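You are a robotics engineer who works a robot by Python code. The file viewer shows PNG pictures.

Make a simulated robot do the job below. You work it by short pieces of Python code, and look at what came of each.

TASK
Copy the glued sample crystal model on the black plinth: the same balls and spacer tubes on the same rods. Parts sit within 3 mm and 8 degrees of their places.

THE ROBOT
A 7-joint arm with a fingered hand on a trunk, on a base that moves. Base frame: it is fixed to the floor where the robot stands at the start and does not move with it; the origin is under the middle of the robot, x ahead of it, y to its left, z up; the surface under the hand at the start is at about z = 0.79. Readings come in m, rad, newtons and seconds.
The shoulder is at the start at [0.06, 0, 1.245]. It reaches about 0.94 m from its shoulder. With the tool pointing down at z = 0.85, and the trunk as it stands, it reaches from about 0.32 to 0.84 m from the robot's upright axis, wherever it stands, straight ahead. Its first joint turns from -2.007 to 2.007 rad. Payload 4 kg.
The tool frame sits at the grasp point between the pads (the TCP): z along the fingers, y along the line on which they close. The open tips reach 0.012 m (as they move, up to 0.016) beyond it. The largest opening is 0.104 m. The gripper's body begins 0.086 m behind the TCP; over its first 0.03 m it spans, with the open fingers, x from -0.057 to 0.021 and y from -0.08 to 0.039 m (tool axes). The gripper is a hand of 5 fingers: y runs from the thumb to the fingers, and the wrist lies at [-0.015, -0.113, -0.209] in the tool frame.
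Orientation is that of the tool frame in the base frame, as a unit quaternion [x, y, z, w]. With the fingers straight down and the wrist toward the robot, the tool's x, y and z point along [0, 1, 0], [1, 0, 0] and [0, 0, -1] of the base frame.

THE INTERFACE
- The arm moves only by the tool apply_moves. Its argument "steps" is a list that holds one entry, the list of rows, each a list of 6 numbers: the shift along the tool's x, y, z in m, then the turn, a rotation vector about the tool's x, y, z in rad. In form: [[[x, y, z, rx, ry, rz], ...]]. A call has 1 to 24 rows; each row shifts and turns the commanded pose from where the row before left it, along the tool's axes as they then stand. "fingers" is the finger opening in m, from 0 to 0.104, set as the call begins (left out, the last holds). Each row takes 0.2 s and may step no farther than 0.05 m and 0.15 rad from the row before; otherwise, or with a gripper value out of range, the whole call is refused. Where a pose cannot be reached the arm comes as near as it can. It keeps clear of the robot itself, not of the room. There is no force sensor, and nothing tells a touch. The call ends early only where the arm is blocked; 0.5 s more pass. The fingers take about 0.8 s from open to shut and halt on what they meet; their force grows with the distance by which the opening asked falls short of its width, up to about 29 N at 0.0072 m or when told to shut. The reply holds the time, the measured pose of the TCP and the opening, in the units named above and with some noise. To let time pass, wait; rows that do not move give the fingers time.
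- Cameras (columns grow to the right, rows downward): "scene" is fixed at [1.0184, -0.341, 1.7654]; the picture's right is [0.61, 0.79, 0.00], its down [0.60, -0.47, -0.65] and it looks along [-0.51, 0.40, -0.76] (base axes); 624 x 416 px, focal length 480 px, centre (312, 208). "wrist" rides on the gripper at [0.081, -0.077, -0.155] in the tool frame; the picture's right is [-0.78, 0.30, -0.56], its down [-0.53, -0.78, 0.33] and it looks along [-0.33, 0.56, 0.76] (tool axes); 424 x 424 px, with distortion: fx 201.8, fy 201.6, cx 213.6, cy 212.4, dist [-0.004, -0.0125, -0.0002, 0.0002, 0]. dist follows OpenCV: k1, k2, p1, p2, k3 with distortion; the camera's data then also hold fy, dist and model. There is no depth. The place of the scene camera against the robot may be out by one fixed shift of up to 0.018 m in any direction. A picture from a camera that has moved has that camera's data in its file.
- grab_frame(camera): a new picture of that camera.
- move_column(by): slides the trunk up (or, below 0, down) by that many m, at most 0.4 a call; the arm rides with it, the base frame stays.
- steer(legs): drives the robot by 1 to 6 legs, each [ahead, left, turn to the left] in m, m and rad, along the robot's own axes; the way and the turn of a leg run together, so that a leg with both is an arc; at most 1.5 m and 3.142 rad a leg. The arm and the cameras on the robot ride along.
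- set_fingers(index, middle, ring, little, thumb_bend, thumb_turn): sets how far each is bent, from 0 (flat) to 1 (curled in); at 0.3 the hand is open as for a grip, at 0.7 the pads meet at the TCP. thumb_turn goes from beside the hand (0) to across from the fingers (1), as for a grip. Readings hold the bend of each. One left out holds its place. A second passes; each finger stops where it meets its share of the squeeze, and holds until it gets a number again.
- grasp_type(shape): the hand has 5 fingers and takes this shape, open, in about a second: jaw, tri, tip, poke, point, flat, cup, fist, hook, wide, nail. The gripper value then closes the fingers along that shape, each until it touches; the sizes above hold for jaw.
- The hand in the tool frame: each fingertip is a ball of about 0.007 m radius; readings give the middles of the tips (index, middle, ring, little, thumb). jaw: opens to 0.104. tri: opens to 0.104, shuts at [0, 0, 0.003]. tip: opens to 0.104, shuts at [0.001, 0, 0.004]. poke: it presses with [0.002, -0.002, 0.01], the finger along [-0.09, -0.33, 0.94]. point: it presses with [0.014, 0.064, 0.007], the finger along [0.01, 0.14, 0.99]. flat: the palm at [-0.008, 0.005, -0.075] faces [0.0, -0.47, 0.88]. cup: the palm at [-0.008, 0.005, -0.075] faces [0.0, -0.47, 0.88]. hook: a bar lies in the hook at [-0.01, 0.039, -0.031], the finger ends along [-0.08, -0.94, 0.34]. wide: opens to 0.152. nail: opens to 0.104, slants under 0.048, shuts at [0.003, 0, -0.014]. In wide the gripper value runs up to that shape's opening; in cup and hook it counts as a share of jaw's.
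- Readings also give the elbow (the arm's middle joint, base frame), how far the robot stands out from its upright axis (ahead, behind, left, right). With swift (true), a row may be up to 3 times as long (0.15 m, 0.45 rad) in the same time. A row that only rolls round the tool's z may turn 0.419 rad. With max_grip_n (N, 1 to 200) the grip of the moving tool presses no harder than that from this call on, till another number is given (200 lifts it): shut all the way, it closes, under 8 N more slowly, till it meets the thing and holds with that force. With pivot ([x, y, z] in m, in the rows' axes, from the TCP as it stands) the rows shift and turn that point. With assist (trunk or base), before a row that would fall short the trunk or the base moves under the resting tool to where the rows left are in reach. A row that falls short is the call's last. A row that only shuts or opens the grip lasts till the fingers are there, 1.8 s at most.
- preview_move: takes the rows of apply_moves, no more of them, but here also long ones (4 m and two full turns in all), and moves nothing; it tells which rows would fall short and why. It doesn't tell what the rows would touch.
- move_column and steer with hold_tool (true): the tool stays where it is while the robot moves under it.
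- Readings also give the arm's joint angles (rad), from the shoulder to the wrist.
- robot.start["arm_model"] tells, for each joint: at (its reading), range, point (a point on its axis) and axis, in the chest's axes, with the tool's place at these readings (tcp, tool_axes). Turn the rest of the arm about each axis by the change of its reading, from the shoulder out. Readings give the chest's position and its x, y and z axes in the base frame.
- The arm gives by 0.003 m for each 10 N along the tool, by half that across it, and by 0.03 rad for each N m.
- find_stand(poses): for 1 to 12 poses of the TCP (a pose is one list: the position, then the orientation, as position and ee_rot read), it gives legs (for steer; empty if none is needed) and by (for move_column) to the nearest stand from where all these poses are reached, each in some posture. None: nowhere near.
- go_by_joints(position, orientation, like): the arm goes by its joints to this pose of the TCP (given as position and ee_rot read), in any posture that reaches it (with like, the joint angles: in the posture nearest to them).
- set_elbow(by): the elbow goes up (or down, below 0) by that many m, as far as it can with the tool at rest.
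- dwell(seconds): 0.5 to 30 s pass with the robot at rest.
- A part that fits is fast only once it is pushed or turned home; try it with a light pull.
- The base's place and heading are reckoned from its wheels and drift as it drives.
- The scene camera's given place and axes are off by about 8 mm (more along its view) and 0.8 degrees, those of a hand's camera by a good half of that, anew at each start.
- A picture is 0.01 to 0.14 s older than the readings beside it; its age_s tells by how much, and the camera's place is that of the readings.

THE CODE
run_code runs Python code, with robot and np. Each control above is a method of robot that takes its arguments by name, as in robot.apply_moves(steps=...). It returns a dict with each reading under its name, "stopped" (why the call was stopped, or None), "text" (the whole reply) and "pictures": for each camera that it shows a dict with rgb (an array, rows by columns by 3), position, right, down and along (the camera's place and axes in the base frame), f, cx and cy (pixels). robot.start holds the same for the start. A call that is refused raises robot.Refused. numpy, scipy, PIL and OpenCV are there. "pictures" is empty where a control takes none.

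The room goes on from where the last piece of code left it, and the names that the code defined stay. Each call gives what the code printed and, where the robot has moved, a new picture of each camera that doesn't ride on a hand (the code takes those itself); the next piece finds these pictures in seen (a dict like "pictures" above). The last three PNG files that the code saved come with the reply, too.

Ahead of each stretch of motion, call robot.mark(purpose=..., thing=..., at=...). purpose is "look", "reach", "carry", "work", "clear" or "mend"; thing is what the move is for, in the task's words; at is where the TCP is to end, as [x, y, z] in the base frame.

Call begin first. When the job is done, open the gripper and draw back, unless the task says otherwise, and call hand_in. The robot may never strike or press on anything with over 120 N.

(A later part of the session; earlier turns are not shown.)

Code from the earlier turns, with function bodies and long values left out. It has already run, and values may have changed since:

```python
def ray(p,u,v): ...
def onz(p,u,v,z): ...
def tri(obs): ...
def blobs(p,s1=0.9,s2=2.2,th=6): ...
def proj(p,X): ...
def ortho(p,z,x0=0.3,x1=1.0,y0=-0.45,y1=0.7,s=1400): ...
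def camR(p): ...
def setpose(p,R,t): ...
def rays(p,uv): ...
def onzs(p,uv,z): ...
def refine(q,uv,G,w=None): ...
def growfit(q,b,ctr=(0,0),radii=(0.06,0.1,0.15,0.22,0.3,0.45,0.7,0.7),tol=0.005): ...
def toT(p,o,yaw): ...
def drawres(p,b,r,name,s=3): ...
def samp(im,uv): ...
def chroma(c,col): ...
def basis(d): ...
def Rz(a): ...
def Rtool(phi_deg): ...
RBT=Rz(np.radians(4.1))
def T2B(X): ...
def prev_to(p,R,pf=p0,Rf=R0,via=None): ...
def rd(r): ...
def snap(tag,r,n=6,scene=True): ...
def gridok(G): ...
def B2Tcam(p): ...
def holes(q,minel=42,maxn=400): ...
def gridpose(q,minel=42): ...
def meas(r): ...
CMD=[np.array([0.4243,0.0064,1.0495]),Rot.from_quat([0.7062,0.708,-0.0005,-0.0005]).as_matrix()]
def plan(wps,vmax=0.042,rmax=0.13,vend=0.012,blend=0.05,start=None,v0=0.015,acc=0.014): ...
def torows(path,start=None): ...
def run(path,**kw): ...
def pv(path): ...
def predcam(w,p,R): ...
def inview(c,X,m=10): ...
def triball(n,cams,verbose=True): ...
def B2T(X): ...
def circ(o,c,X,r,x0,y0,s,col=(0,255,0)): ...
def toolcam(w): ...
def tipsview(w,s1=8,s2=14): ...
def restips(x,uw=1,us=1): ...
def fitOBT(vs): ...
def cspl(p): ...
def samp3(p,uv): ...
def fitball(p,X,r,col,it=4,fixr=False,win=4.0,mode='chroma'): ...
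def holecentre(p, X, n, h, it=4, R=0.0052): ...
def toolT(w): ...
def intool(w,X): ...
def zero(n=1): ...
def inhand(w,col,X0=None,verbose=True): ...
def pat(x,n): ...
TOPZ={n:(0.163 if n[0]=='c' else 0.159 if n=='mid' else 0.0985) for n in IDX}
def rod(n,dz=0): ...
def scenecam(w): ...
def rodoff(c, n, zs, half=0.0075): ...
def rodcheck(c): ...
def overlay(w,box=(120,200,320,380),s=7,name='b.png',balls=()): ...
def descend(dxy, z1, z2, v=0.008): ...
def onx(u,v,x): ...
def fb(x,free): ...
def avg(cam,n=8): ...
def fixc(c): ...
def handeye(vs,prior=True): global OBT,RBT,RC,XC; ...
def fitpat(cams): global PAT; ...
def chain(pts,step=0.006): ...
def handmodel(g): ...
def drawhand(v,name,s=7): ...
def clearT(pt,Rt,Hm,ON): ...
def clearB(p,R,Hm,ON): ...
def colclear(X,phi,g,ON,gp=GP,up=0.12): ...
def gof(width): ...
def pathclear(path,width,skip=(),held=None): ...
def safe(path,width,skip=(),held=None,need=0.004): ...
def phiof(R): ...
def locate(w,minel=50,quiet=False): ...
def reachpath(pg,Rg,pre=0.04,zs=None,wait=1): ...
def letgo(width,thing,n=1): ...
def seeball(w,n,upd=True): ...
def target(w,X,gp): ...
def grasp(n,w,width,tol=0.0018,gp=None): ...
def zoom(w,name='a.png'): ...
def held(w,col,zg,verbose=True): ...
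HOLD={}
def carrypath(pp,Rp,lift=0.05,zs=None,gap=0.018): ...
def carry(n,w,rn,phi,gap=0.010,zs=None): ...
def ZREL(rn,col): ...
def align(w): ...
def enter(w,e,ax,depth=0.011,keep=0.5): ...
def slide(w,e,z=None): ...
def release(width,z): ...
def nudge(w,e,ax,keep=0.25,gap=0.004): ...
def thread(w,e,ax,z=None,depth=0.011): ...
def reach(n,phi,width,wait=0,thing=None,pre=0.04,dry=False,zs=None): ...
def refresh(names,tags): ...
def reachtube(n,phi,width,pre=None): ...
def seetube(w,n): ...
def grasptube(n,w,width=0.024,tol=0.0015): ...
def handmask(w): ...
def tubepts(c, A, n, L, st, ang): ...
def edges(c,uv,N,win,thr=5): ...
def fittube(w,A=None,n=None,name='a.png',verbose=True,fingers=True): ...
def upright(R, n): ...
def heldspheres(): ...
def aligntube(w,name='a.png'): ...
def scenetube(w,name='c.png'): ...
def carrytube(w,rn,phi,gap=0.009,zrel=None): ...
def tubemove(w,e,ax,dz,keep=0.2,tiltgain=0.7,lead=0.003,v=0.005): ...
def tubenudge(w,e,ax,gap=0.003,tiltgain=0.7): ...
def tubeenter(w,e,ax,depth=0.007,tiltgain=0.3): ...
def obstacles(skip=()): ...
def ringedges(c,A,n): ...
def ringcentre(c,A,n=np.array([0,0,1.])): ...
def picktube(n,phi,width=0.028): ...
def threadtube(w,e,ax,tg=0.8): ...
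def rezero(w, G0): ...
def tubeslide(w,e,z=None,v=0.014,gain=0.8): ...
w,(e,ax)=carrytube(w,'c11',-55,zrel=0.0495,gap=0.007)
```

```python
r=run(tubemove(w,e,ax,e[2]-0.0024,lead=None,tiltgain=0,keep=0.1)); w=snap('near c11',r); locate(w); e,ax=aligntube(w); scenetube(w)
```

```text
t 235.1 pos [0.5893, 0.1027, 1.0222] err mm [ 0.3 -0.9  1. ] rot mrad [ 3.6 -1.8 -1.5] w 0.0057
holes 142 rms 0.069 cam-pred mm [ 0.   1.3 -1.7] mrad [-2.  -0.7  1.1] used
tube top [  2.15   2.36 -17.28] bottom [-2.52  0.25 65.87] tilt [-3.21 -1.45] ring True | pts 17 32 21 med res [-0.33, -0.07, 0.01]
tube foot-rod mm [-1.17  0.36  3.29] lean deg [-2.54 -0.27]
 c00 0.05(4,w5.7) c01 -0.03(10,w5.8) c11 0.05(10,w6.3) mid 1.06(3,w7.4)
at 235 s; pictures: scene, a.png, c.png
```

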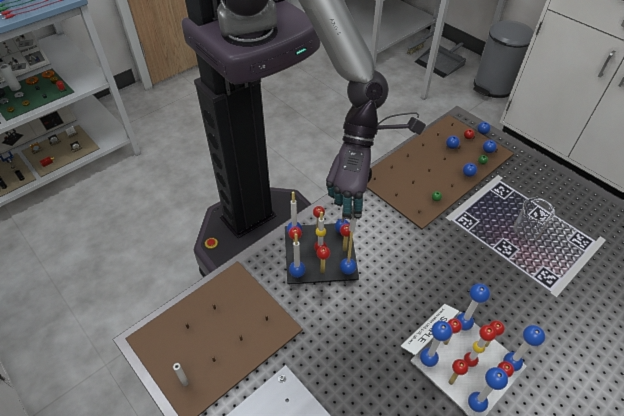

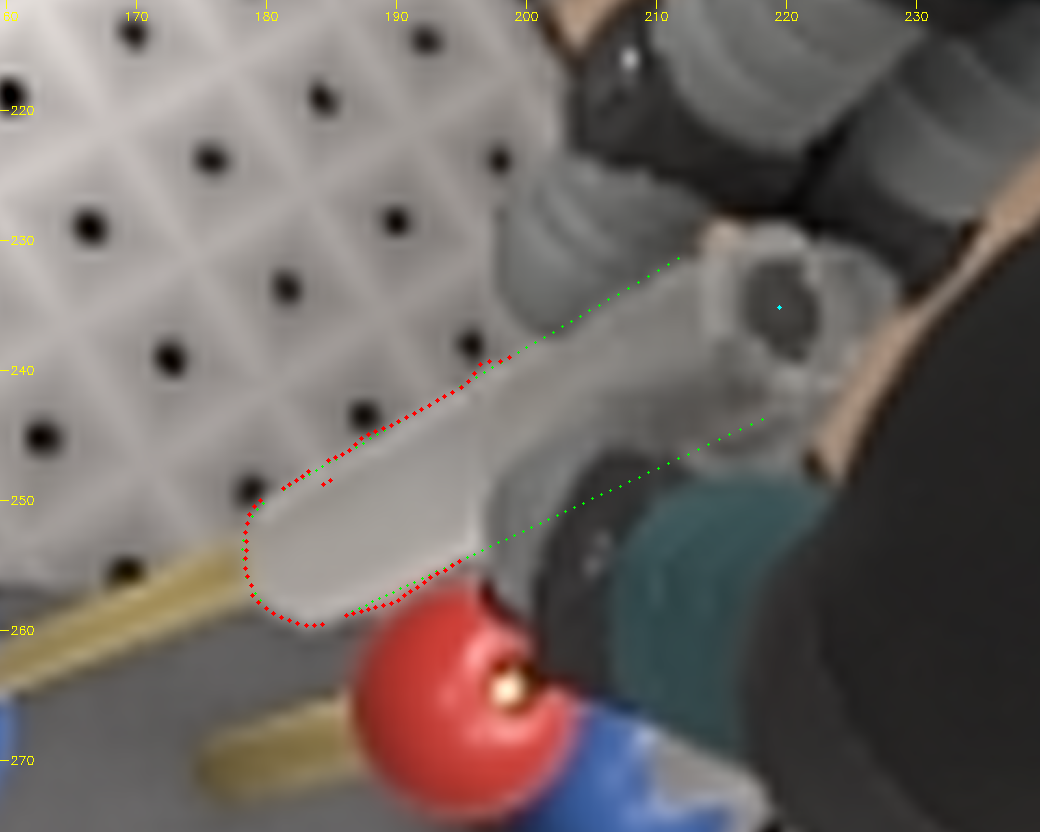

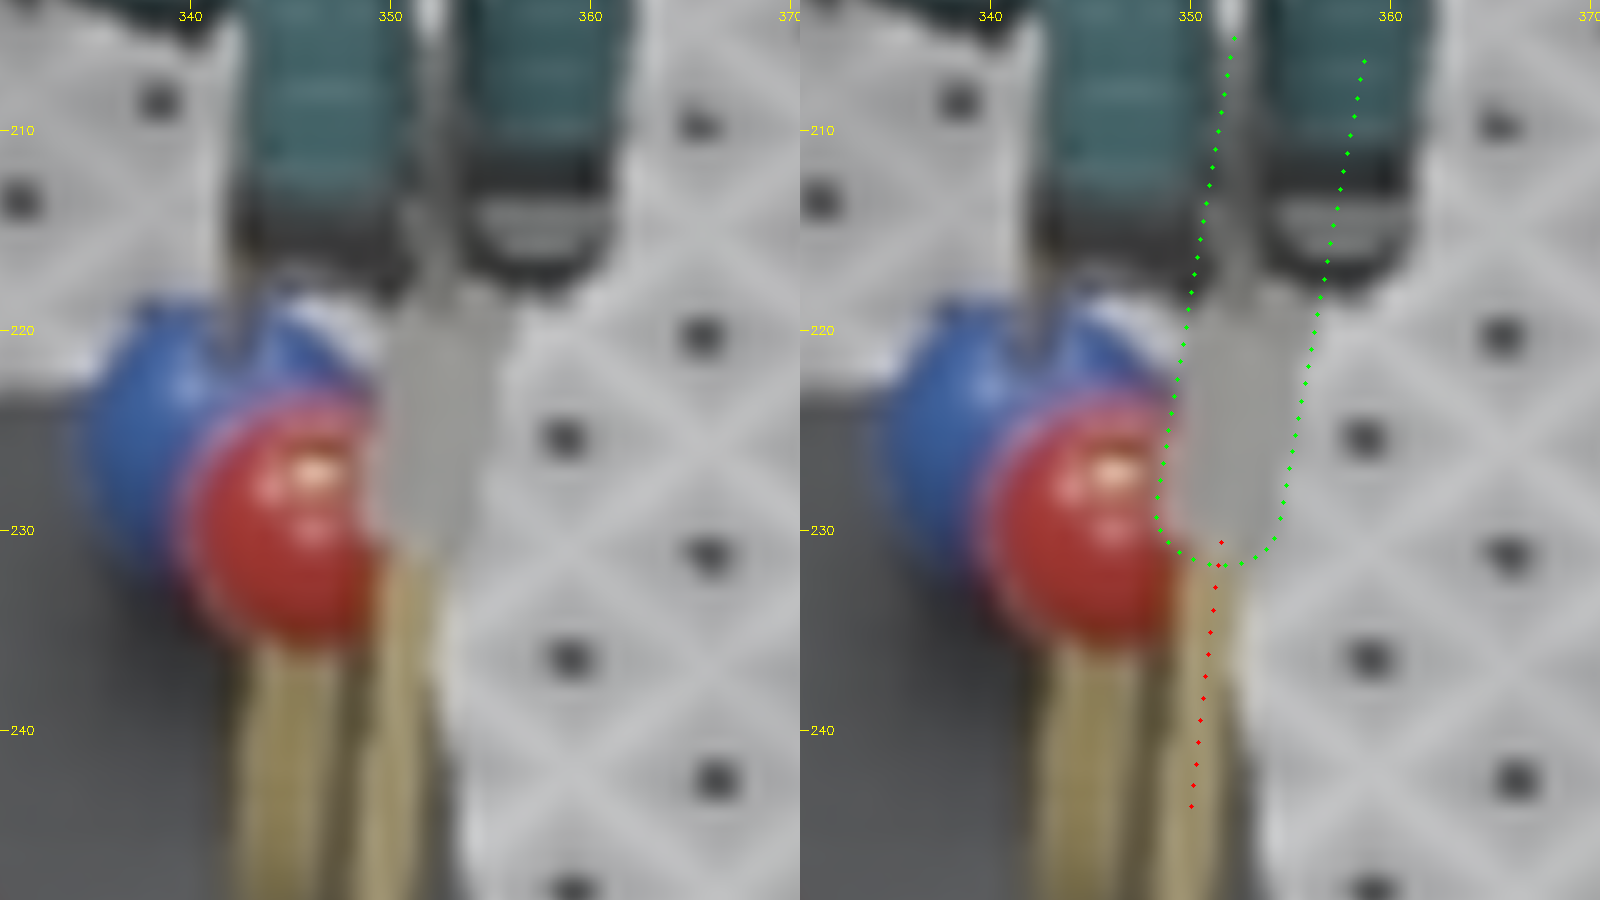

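```python
def tubein(w,e,ax,depth=0.0042,keep=0.1):
    A0=HOLD['A'].copy(); n0=HOLD['ax'].copy()
    r=run(tubemove(w,e,ax,e[2]+depth,keep=keep,lead=max(0.0003,min(0.0015,e[2]-0.002)),tiltgain=0,v=0.0035)); w=snap('in '+HOLD['rn'],r); locate(w); e,ax=aligntube(w); scenetube(w)
    print('shift in hand',((HOLD['A']-A0)*1000).round(1),np.degrees(HOLD['ax']-n0).round(1)); return w,e,ax
w,e,ax=tubein(w,e,ax)
```

```text
t 236.2 pos [0.5905, 0.1023, 1.0147] err mm [ 0.3 -0.9  1. ] rot mrad [ 3.6 -1.8 -1.5] w 0.0065
holes 141 rms 0.073 cam-pred mm [ 0.7  1.3 -1.4] mrad [-1.4 -0.4  0.2] used
tube top [  2.3    2.96 -17.33] bottom [-3.39  0.14 65.72] tilt [-3.91 -1.94] ring True | pts 17 32 21 med res [-0.19, -0.09, 0.03]
tube foot-rod mm [-0.29 -0.4  -3.81] lean deg [-3.41 -0.17]
 c00 0.10(4,w5.6) c01 0.01(10,w5.8) c11 0.03(9,w6.2) mid -0.06(2,w5.8)
shift in hand [ 0.1  0.6 -0.1] [-0.7 -0.5 -0.1]
at 236 s; pictures: scene, a.png, c.png
```

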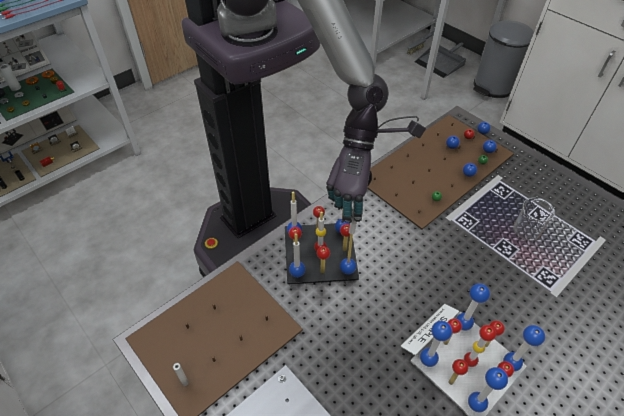

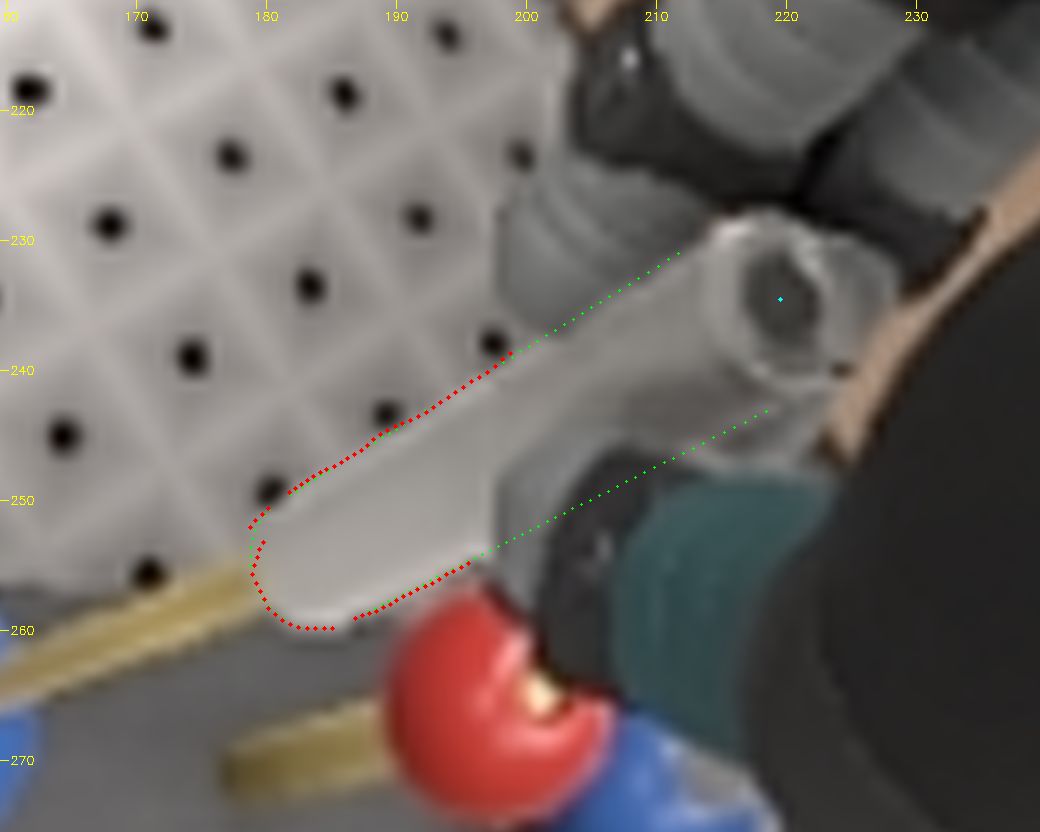

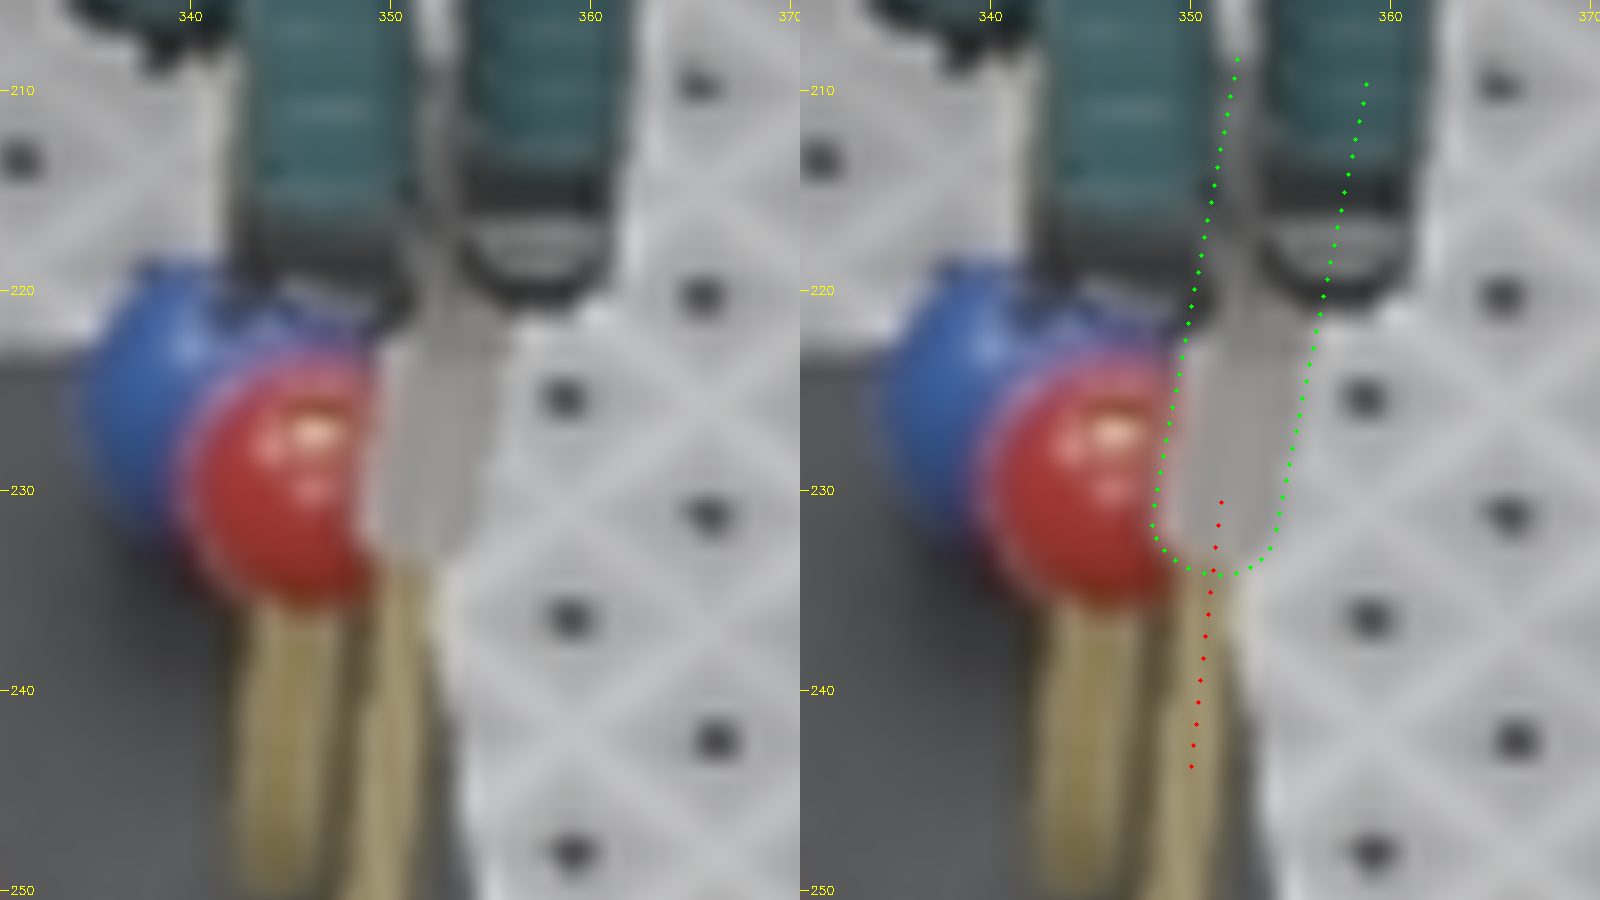

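```python
w=tubeslide(w,e)
```

```text
grip off axis [ 3.4  0.  -0. ]
clear (np.float64(0.02271329533537926), 'e1red', 9)
t 238.8 pos [0.5882, 0.1029, 0.9037] err mm [ 0.8 -0.3 -0.3] rot mrad [ 3.6 -1.8 -1.5] w 0.0058
tube top [  1.73   1.56 -17.24] bottom [-1.14  1.33 66.01] tilt [-1.97 -0.16] ring False | pts 20 32 20 med res [-0.07, -0.08, -0.01]
tube foot-rod mm [  -0.22   -0.24 -114.11] lean deg [-0.83 -0.66]
 c00 -0.78(2,w4.6) c01 0.02(10,w5.8) c11 0.44(3,w6.0)
foot z 0.0489
at 239 s; pictures: scene, a.png, b.png
```

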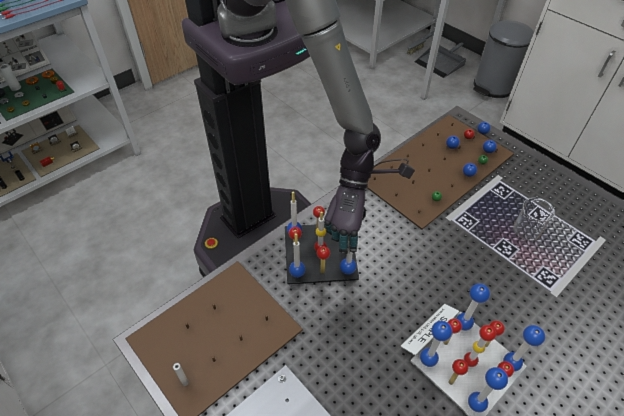

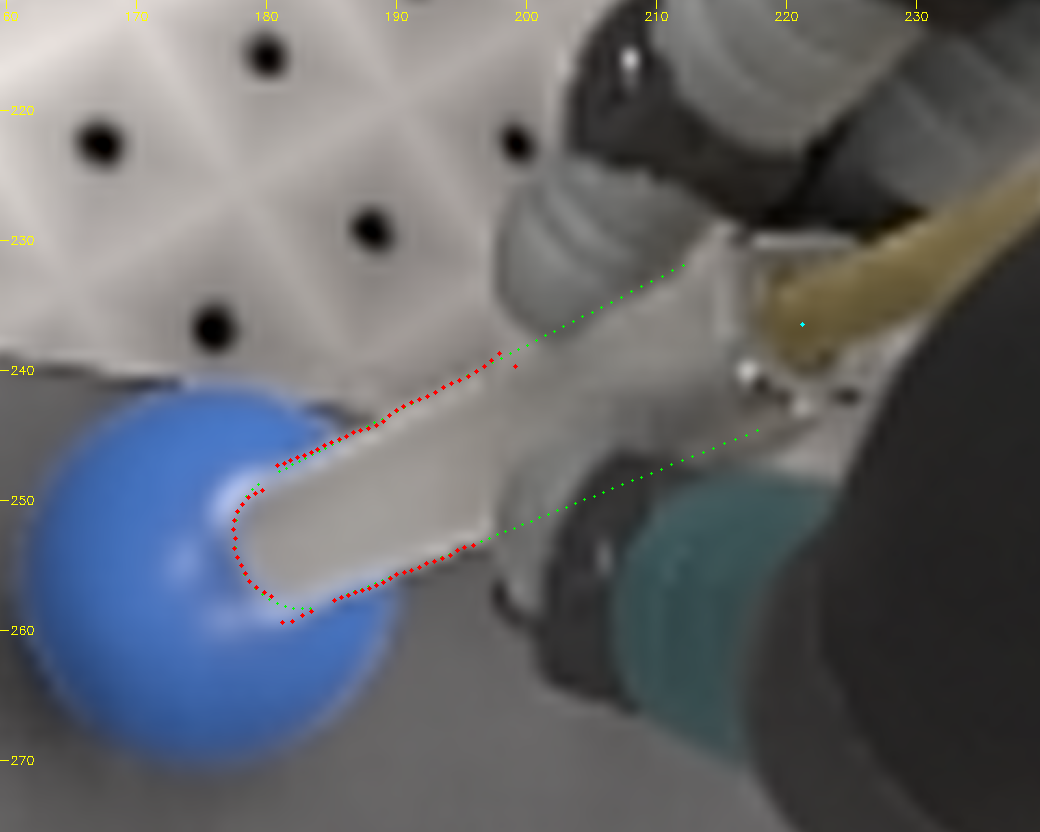

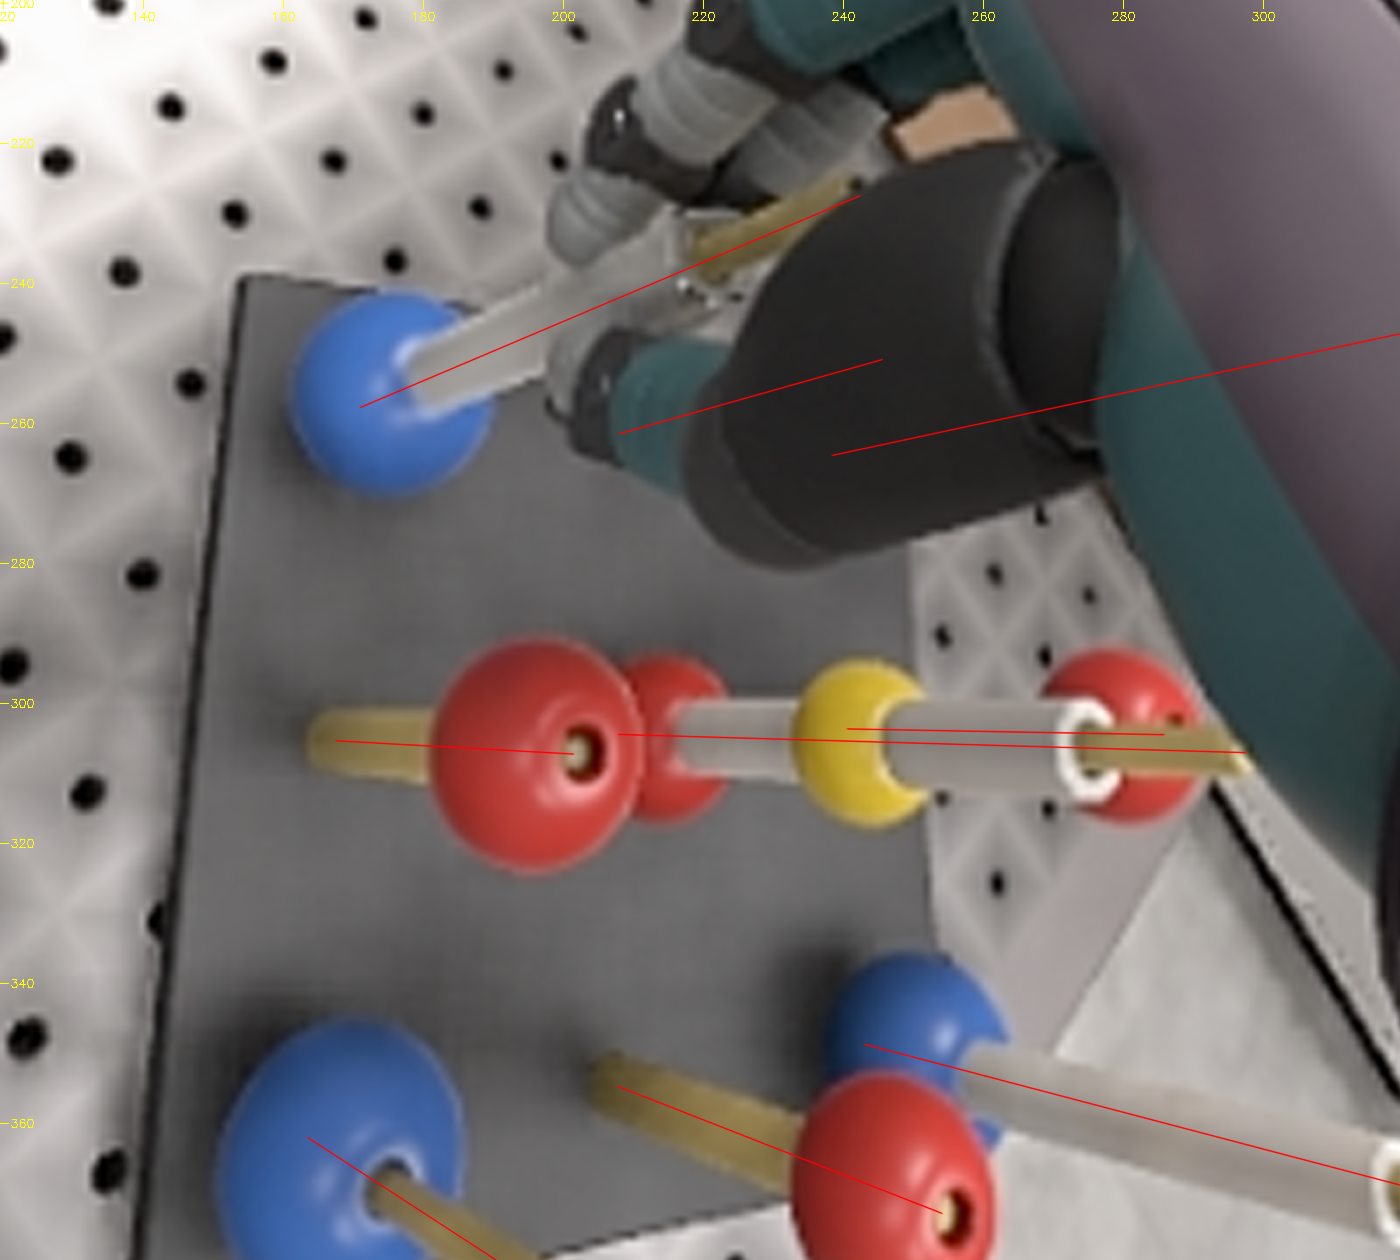

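```python
r=release(0.028,(0.0475,0.131))
w=picktube('T4',-45)
```

```text
t 240.4 pos [0.588, 0.1031, 0.9035] err mm [ 0.6 -0.1 -0.5] rot mrad [ 3.6 -1.8 -1.5] w 0.0292
own part (np.float64(0.006269975186574533), 'c11long', 0)
rows 17 clear 10.3 mm c11 row 0; every row is in reach
t 244.9 pos [0.5914, -0.3299, 0.9039] err mm [ 0.9  1.4 -0.5] rot mrad [ 4.5 -0.3 -7.7] w 0.0292
T4 top [ 154.5 -275.3   91.5] was [ 153.6 -276.7   91.5] bore r 3.45 0.0
rows 4 clear 62.0 mm tubepin row 3; every row is in reach
t 246.2 pos [0.5908, -0.3301, 0.8599] err mm [-0.2  0.3 -2.7] rot mrad [ 3.7  1.5 -7.7] w 0.0226
T4 top [ 154.5 -276.7   91.5] was [ 153.6 -276.7   91.5] bore r 3.26 0.0
off centre mm [-0.3  1.2 -2.5]
t 247.4 pos [0.5906, -0.3302, 0.8599] err mm [-0.4  0.2 -2.7] rot mrad [ 4.5 -0.3 -7.7] w 0.0009
[[0.0087, 0.0032, 0.0034], [-0.0087, 0.0089, 0.0034], [-0.0013, -0.0123, 0.0028]]
tube top [ -0.29   1.92 -20.48] bottom [-0.77  2.27 62.82] tilt [-0.33  0.24] ring True | pts 46 46 17 med res [-0.04, -0.01, -0.0]
tube top [ -1.46  -3.49 -20.42] bottom [-0.56  2.94 62.62] tilt [0.61 4.42] ring False | pts 20 23 17 med res [-0.0, 0.08, -0.01]
at 247 s; pictures: scene, d.png, b.png
```

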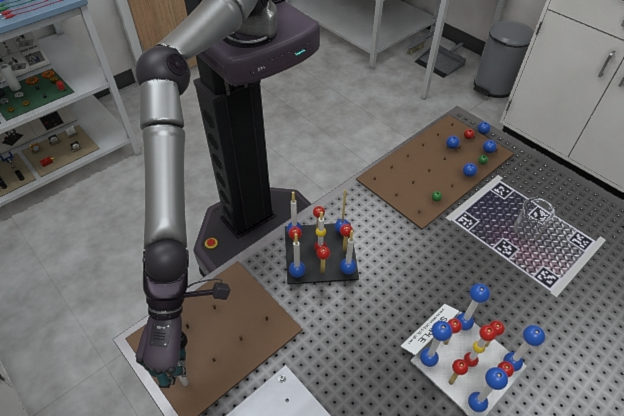

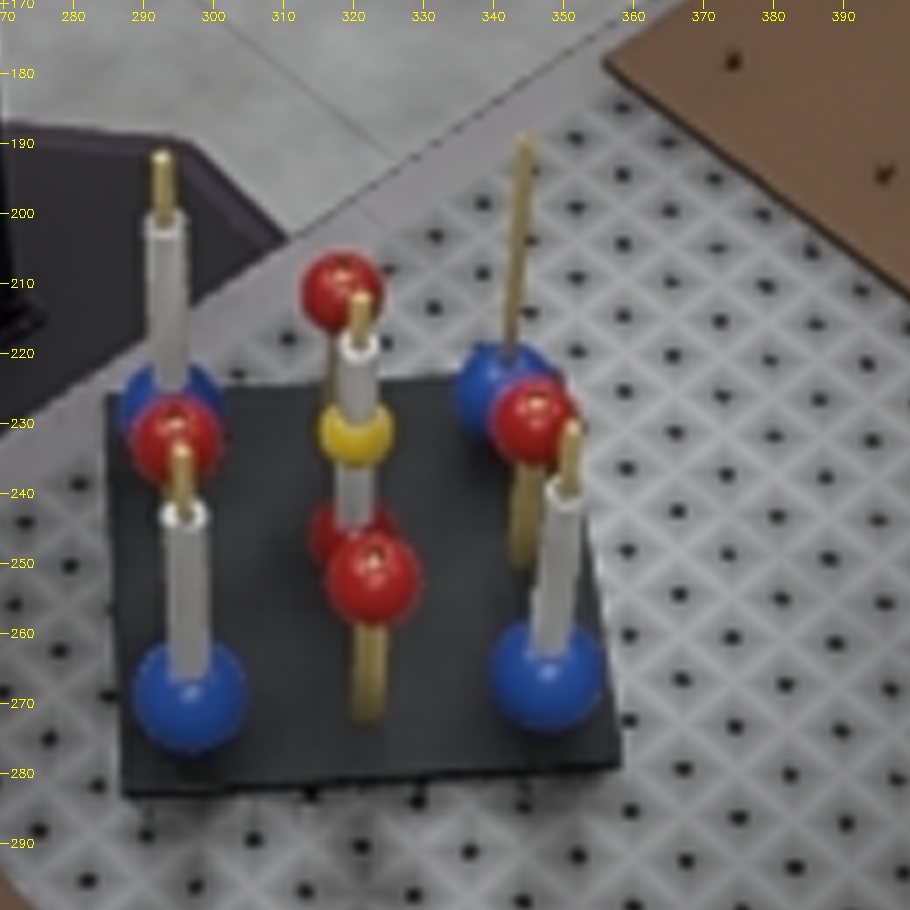

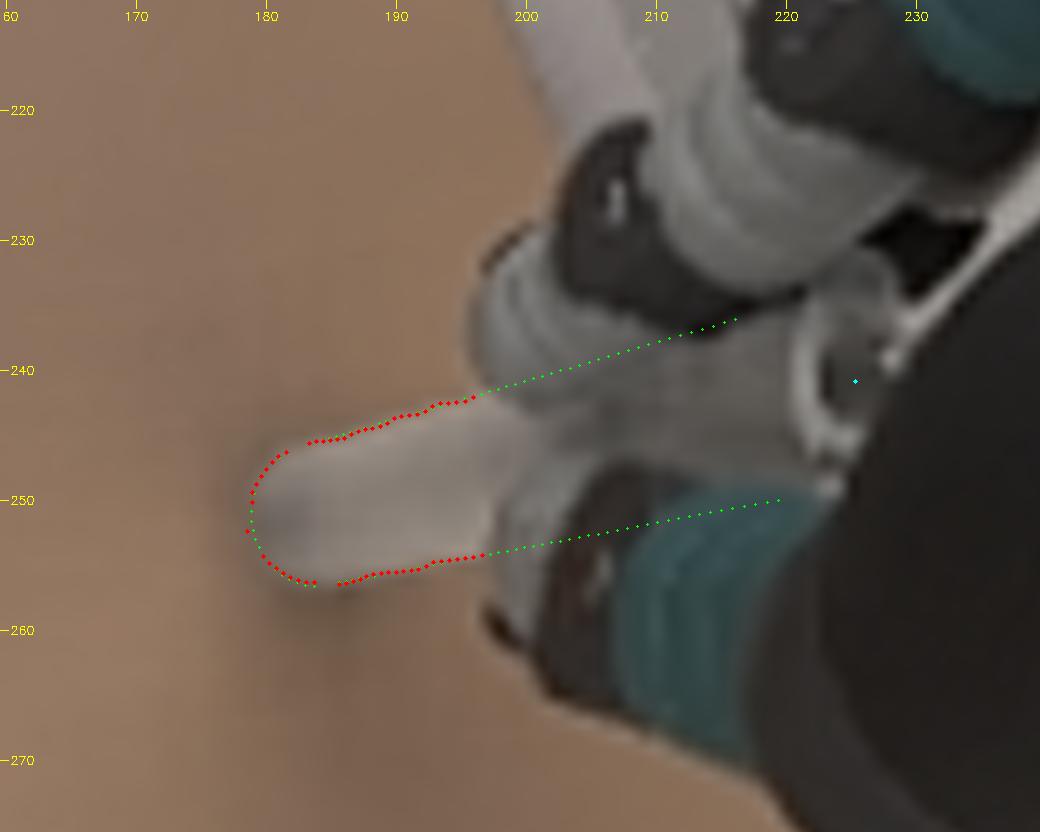

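```python
w,(e,ax)=carrytube(w,'c01',-55,zrel=0.0495,gap=0.008)
print(np.array(w['r']['fingertips'])[[0,1,4]].tolist())
```

```text
rows 19 clear 7.0 mm c01 row 18; every row is in reach
t 252.6 pos [0.4929, 0.1676, 1.0228] err mm [ 0.8 -0.2  0.6] rot mrad [ 2.1  0.6 -3.4] w 0.0002
holes 136 rms 0.071 cam-pred mm [ 0.5  0.2 -1. ] mrad [-2.5  0.9  1.7] used
tube top [ -2.56  -1.51 -20.56] bottom [ 2.26  3.24 62.46] tilt [3.32 3.27] ring False | pts 19 23 21 med res [-0.07, -0.04, -0.03]
tube foot-rod mm [3.8  0.61 8.04] lean deg [1.65 2.35]
 c01 0.14(9,w6.4) c11 -0.11(4,w5.9)
[[0.0074, 0.0035, 0.0045], [-0.0087, 0.0089, 0.0034], [0.0006, -0.0109, 0.0031]]
at 253 s; pictures: scene, a.png, c.png
```

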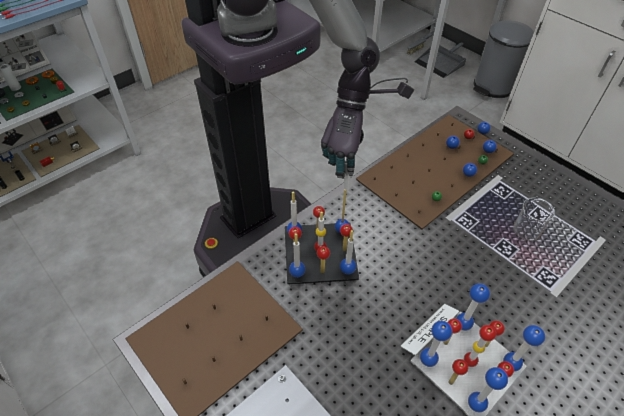

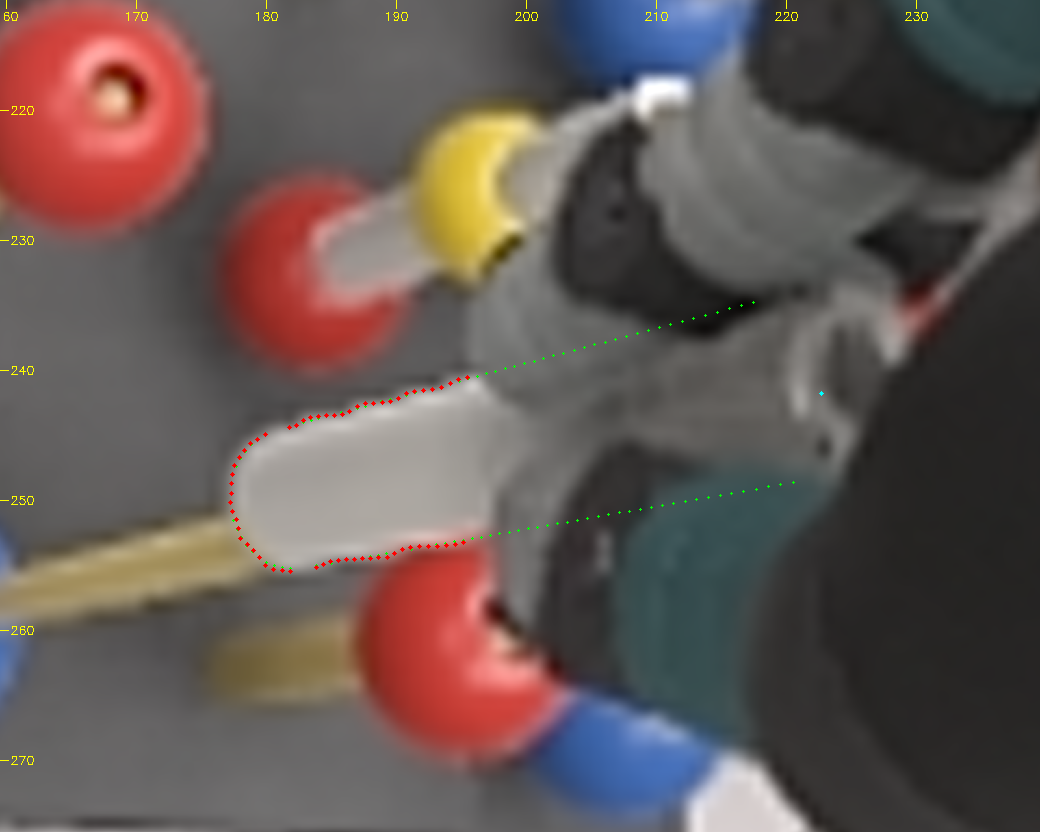

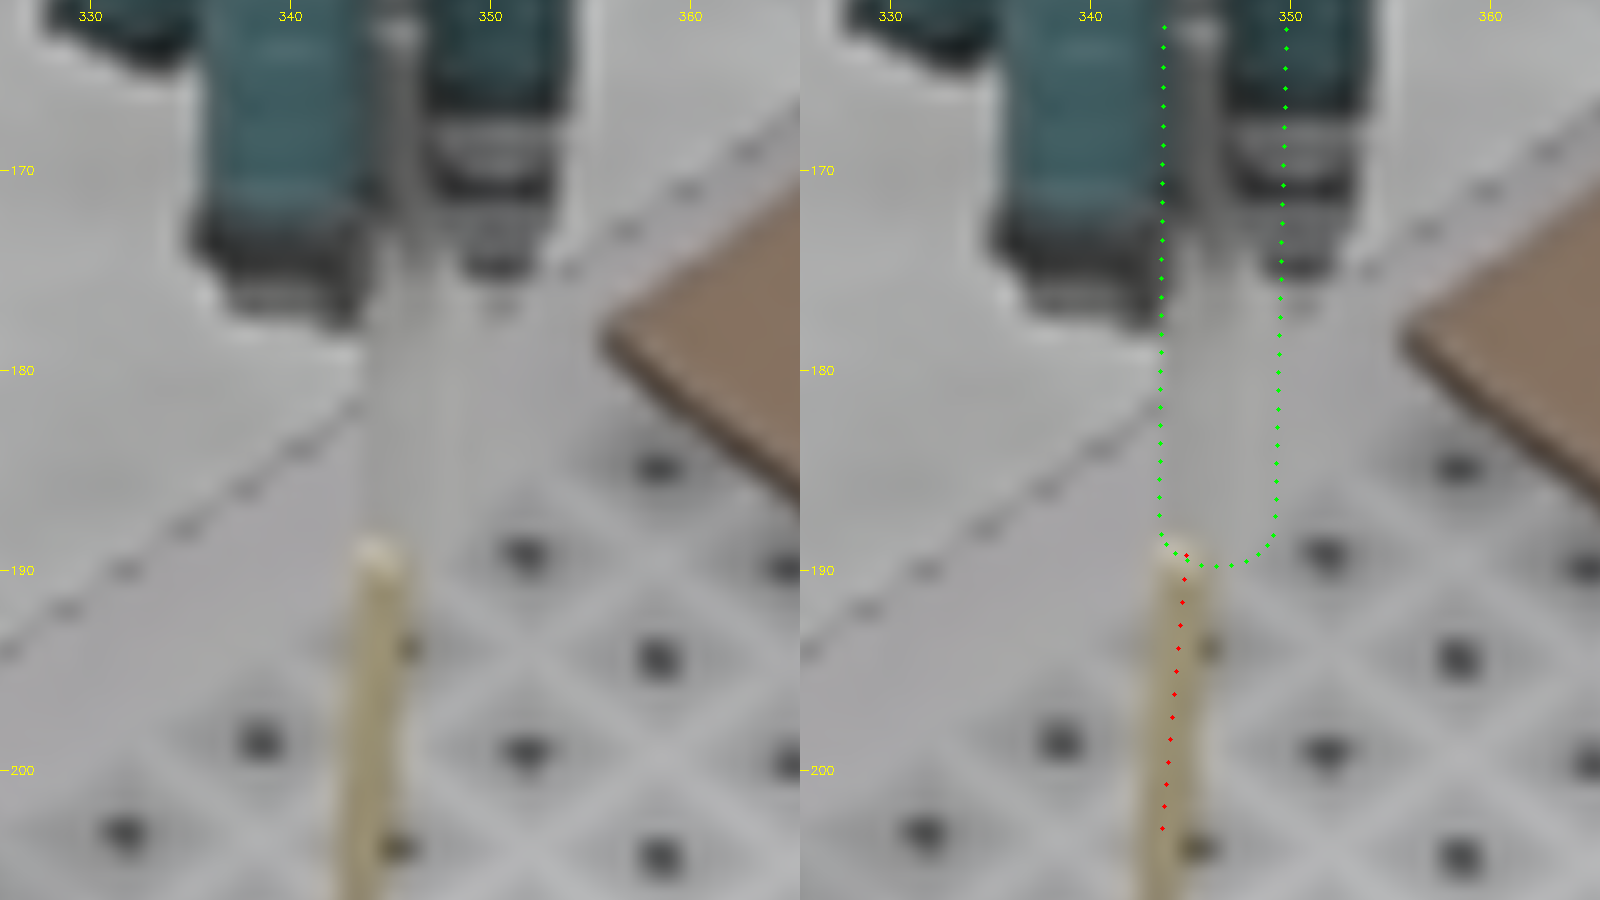

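```python
r=run(tubemove(w,e,ax,e[2]-0.0028,lead=None,tiltgain=0,keep=0.1)); w=snap('near c01',r); locate(w); e,ax=aligntube(w); scenetube(w)
```

```text
t 253.3 pos [0.4902, 0.1681, 1.0167] err mm [ 1.8  1.2 -0.2] rot mrad [1.7 2.4 1.1] w 0.0002
holes 130 rms 0.062 cam-pred mm [ 0.2 -1.1 -0.2] mrad [-0.8 -1.  -2.5] used
tube top [ -2.55  -1.56 -20.54] bottom [ 2.35  3.19 62.48] tilt [3.37 3.27] ring False | pts 19 23 21 med res [-0.07, -0.05, -0.02]
tube foot-rod mm [0.83 0.59 2.47] lean deg [1.71 2.46]
 c01 0.16(9,w6.5) c11 -0.16(4,w5.8)
at 253 s; pictures: scene, a.png, c.png
```

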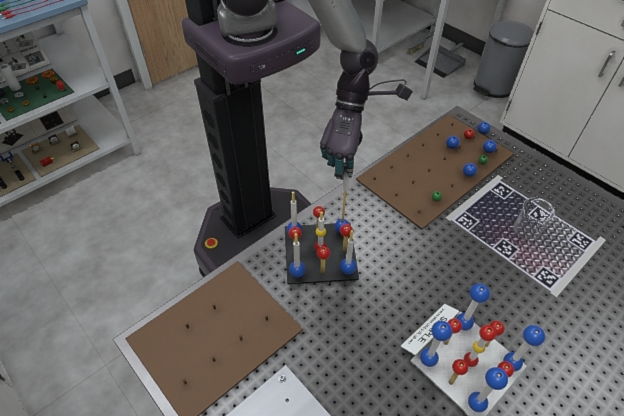

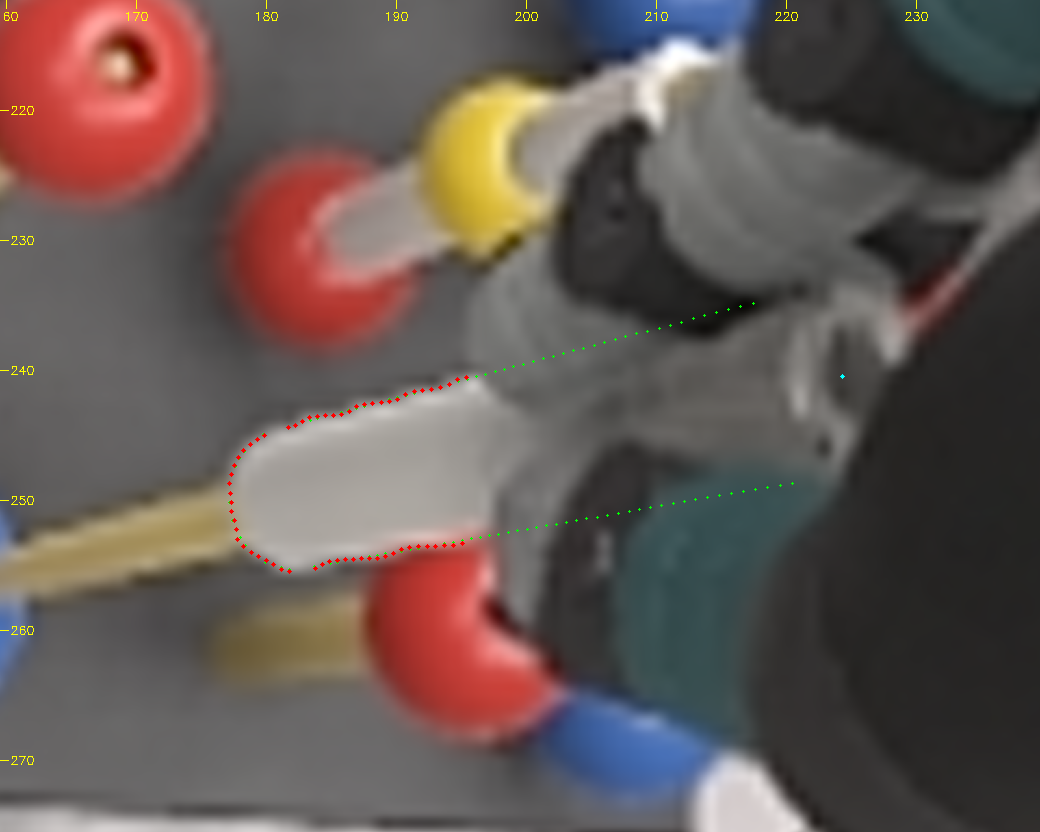

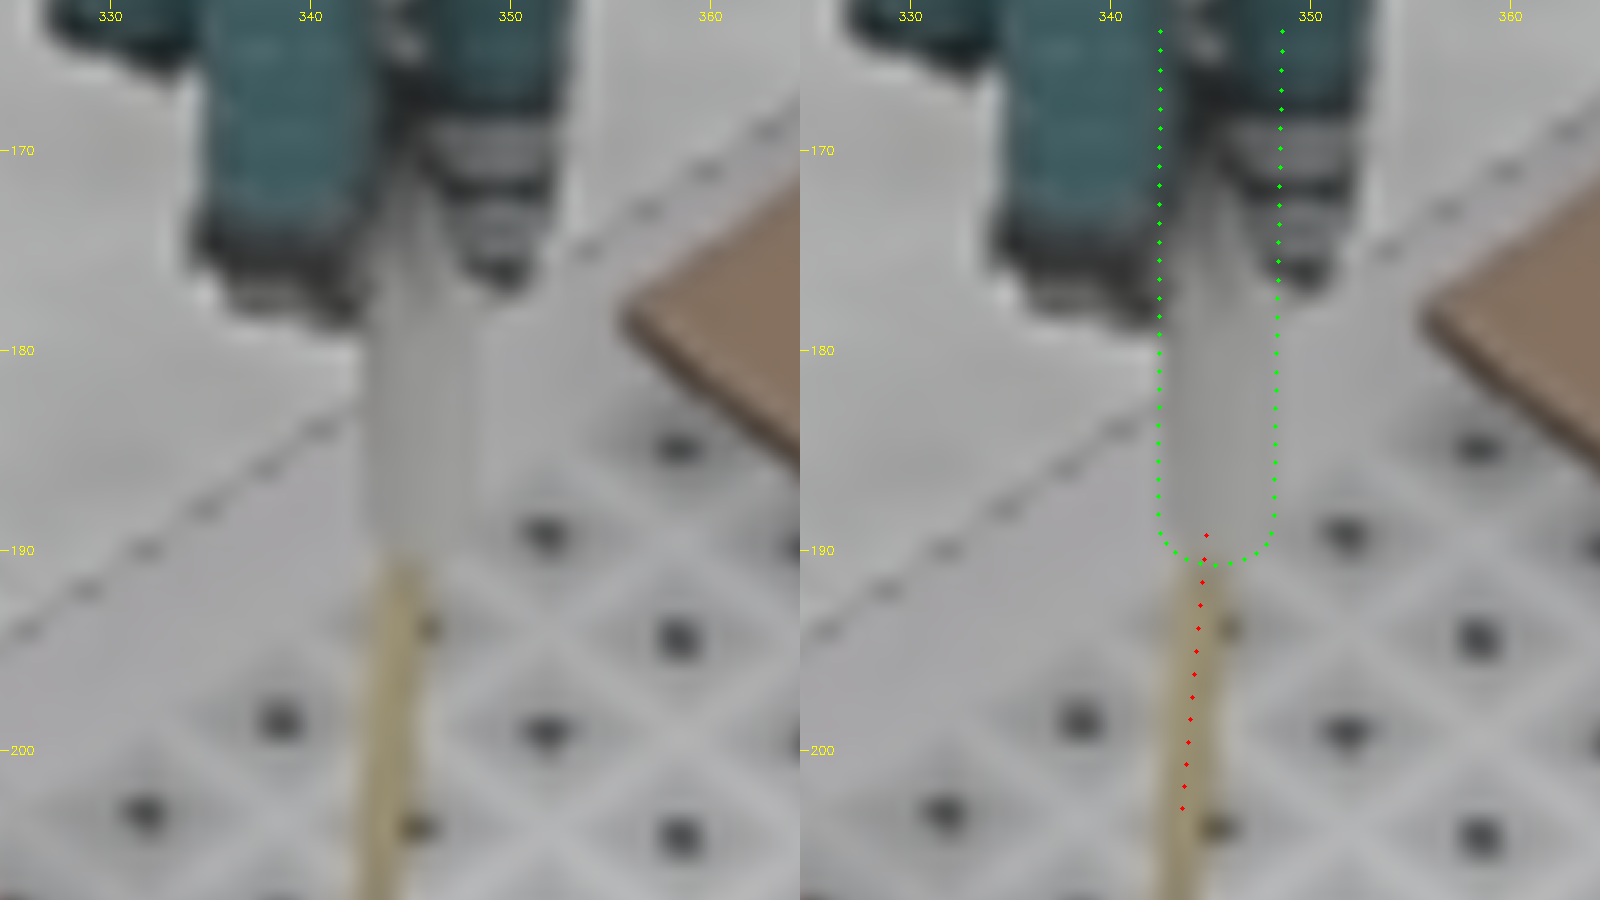

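```python
w,e,ax=tubein(w,e+[0,0.0001,0],ax)
```

```text
t 254.2 pos [0.4881, 0.1669, 1.0098] err mm [ 0.3  0.6 -0.5] rot mrad [ 2.1  0.6 -3.4] w 0.0002
holes 125 rms 0.065 cam-pred mm [ 0.7 -0.2  0.3] mrad [-1.5  1.1  1. ] used
tube top [ -2.6   -1.73 -20.56] bottom [ 2.65  3.66 62.4 ] tilt [3.61 3.7 ] ring False | pts 19 23 21 med res [-0.07, -0.04, -0.01]
tube foot-rod mm [-0.34 -0.08 -3.73] lean deg [2.12 2.18]
 c01 0.18(8,w6.4) c11 -0.16(4,w5.7)
shift in hand [-0.  -0.2 -0. ] [ 0.2  0.4 -0. ]
at 254 s; pictures: scene, a.png, c.png
```

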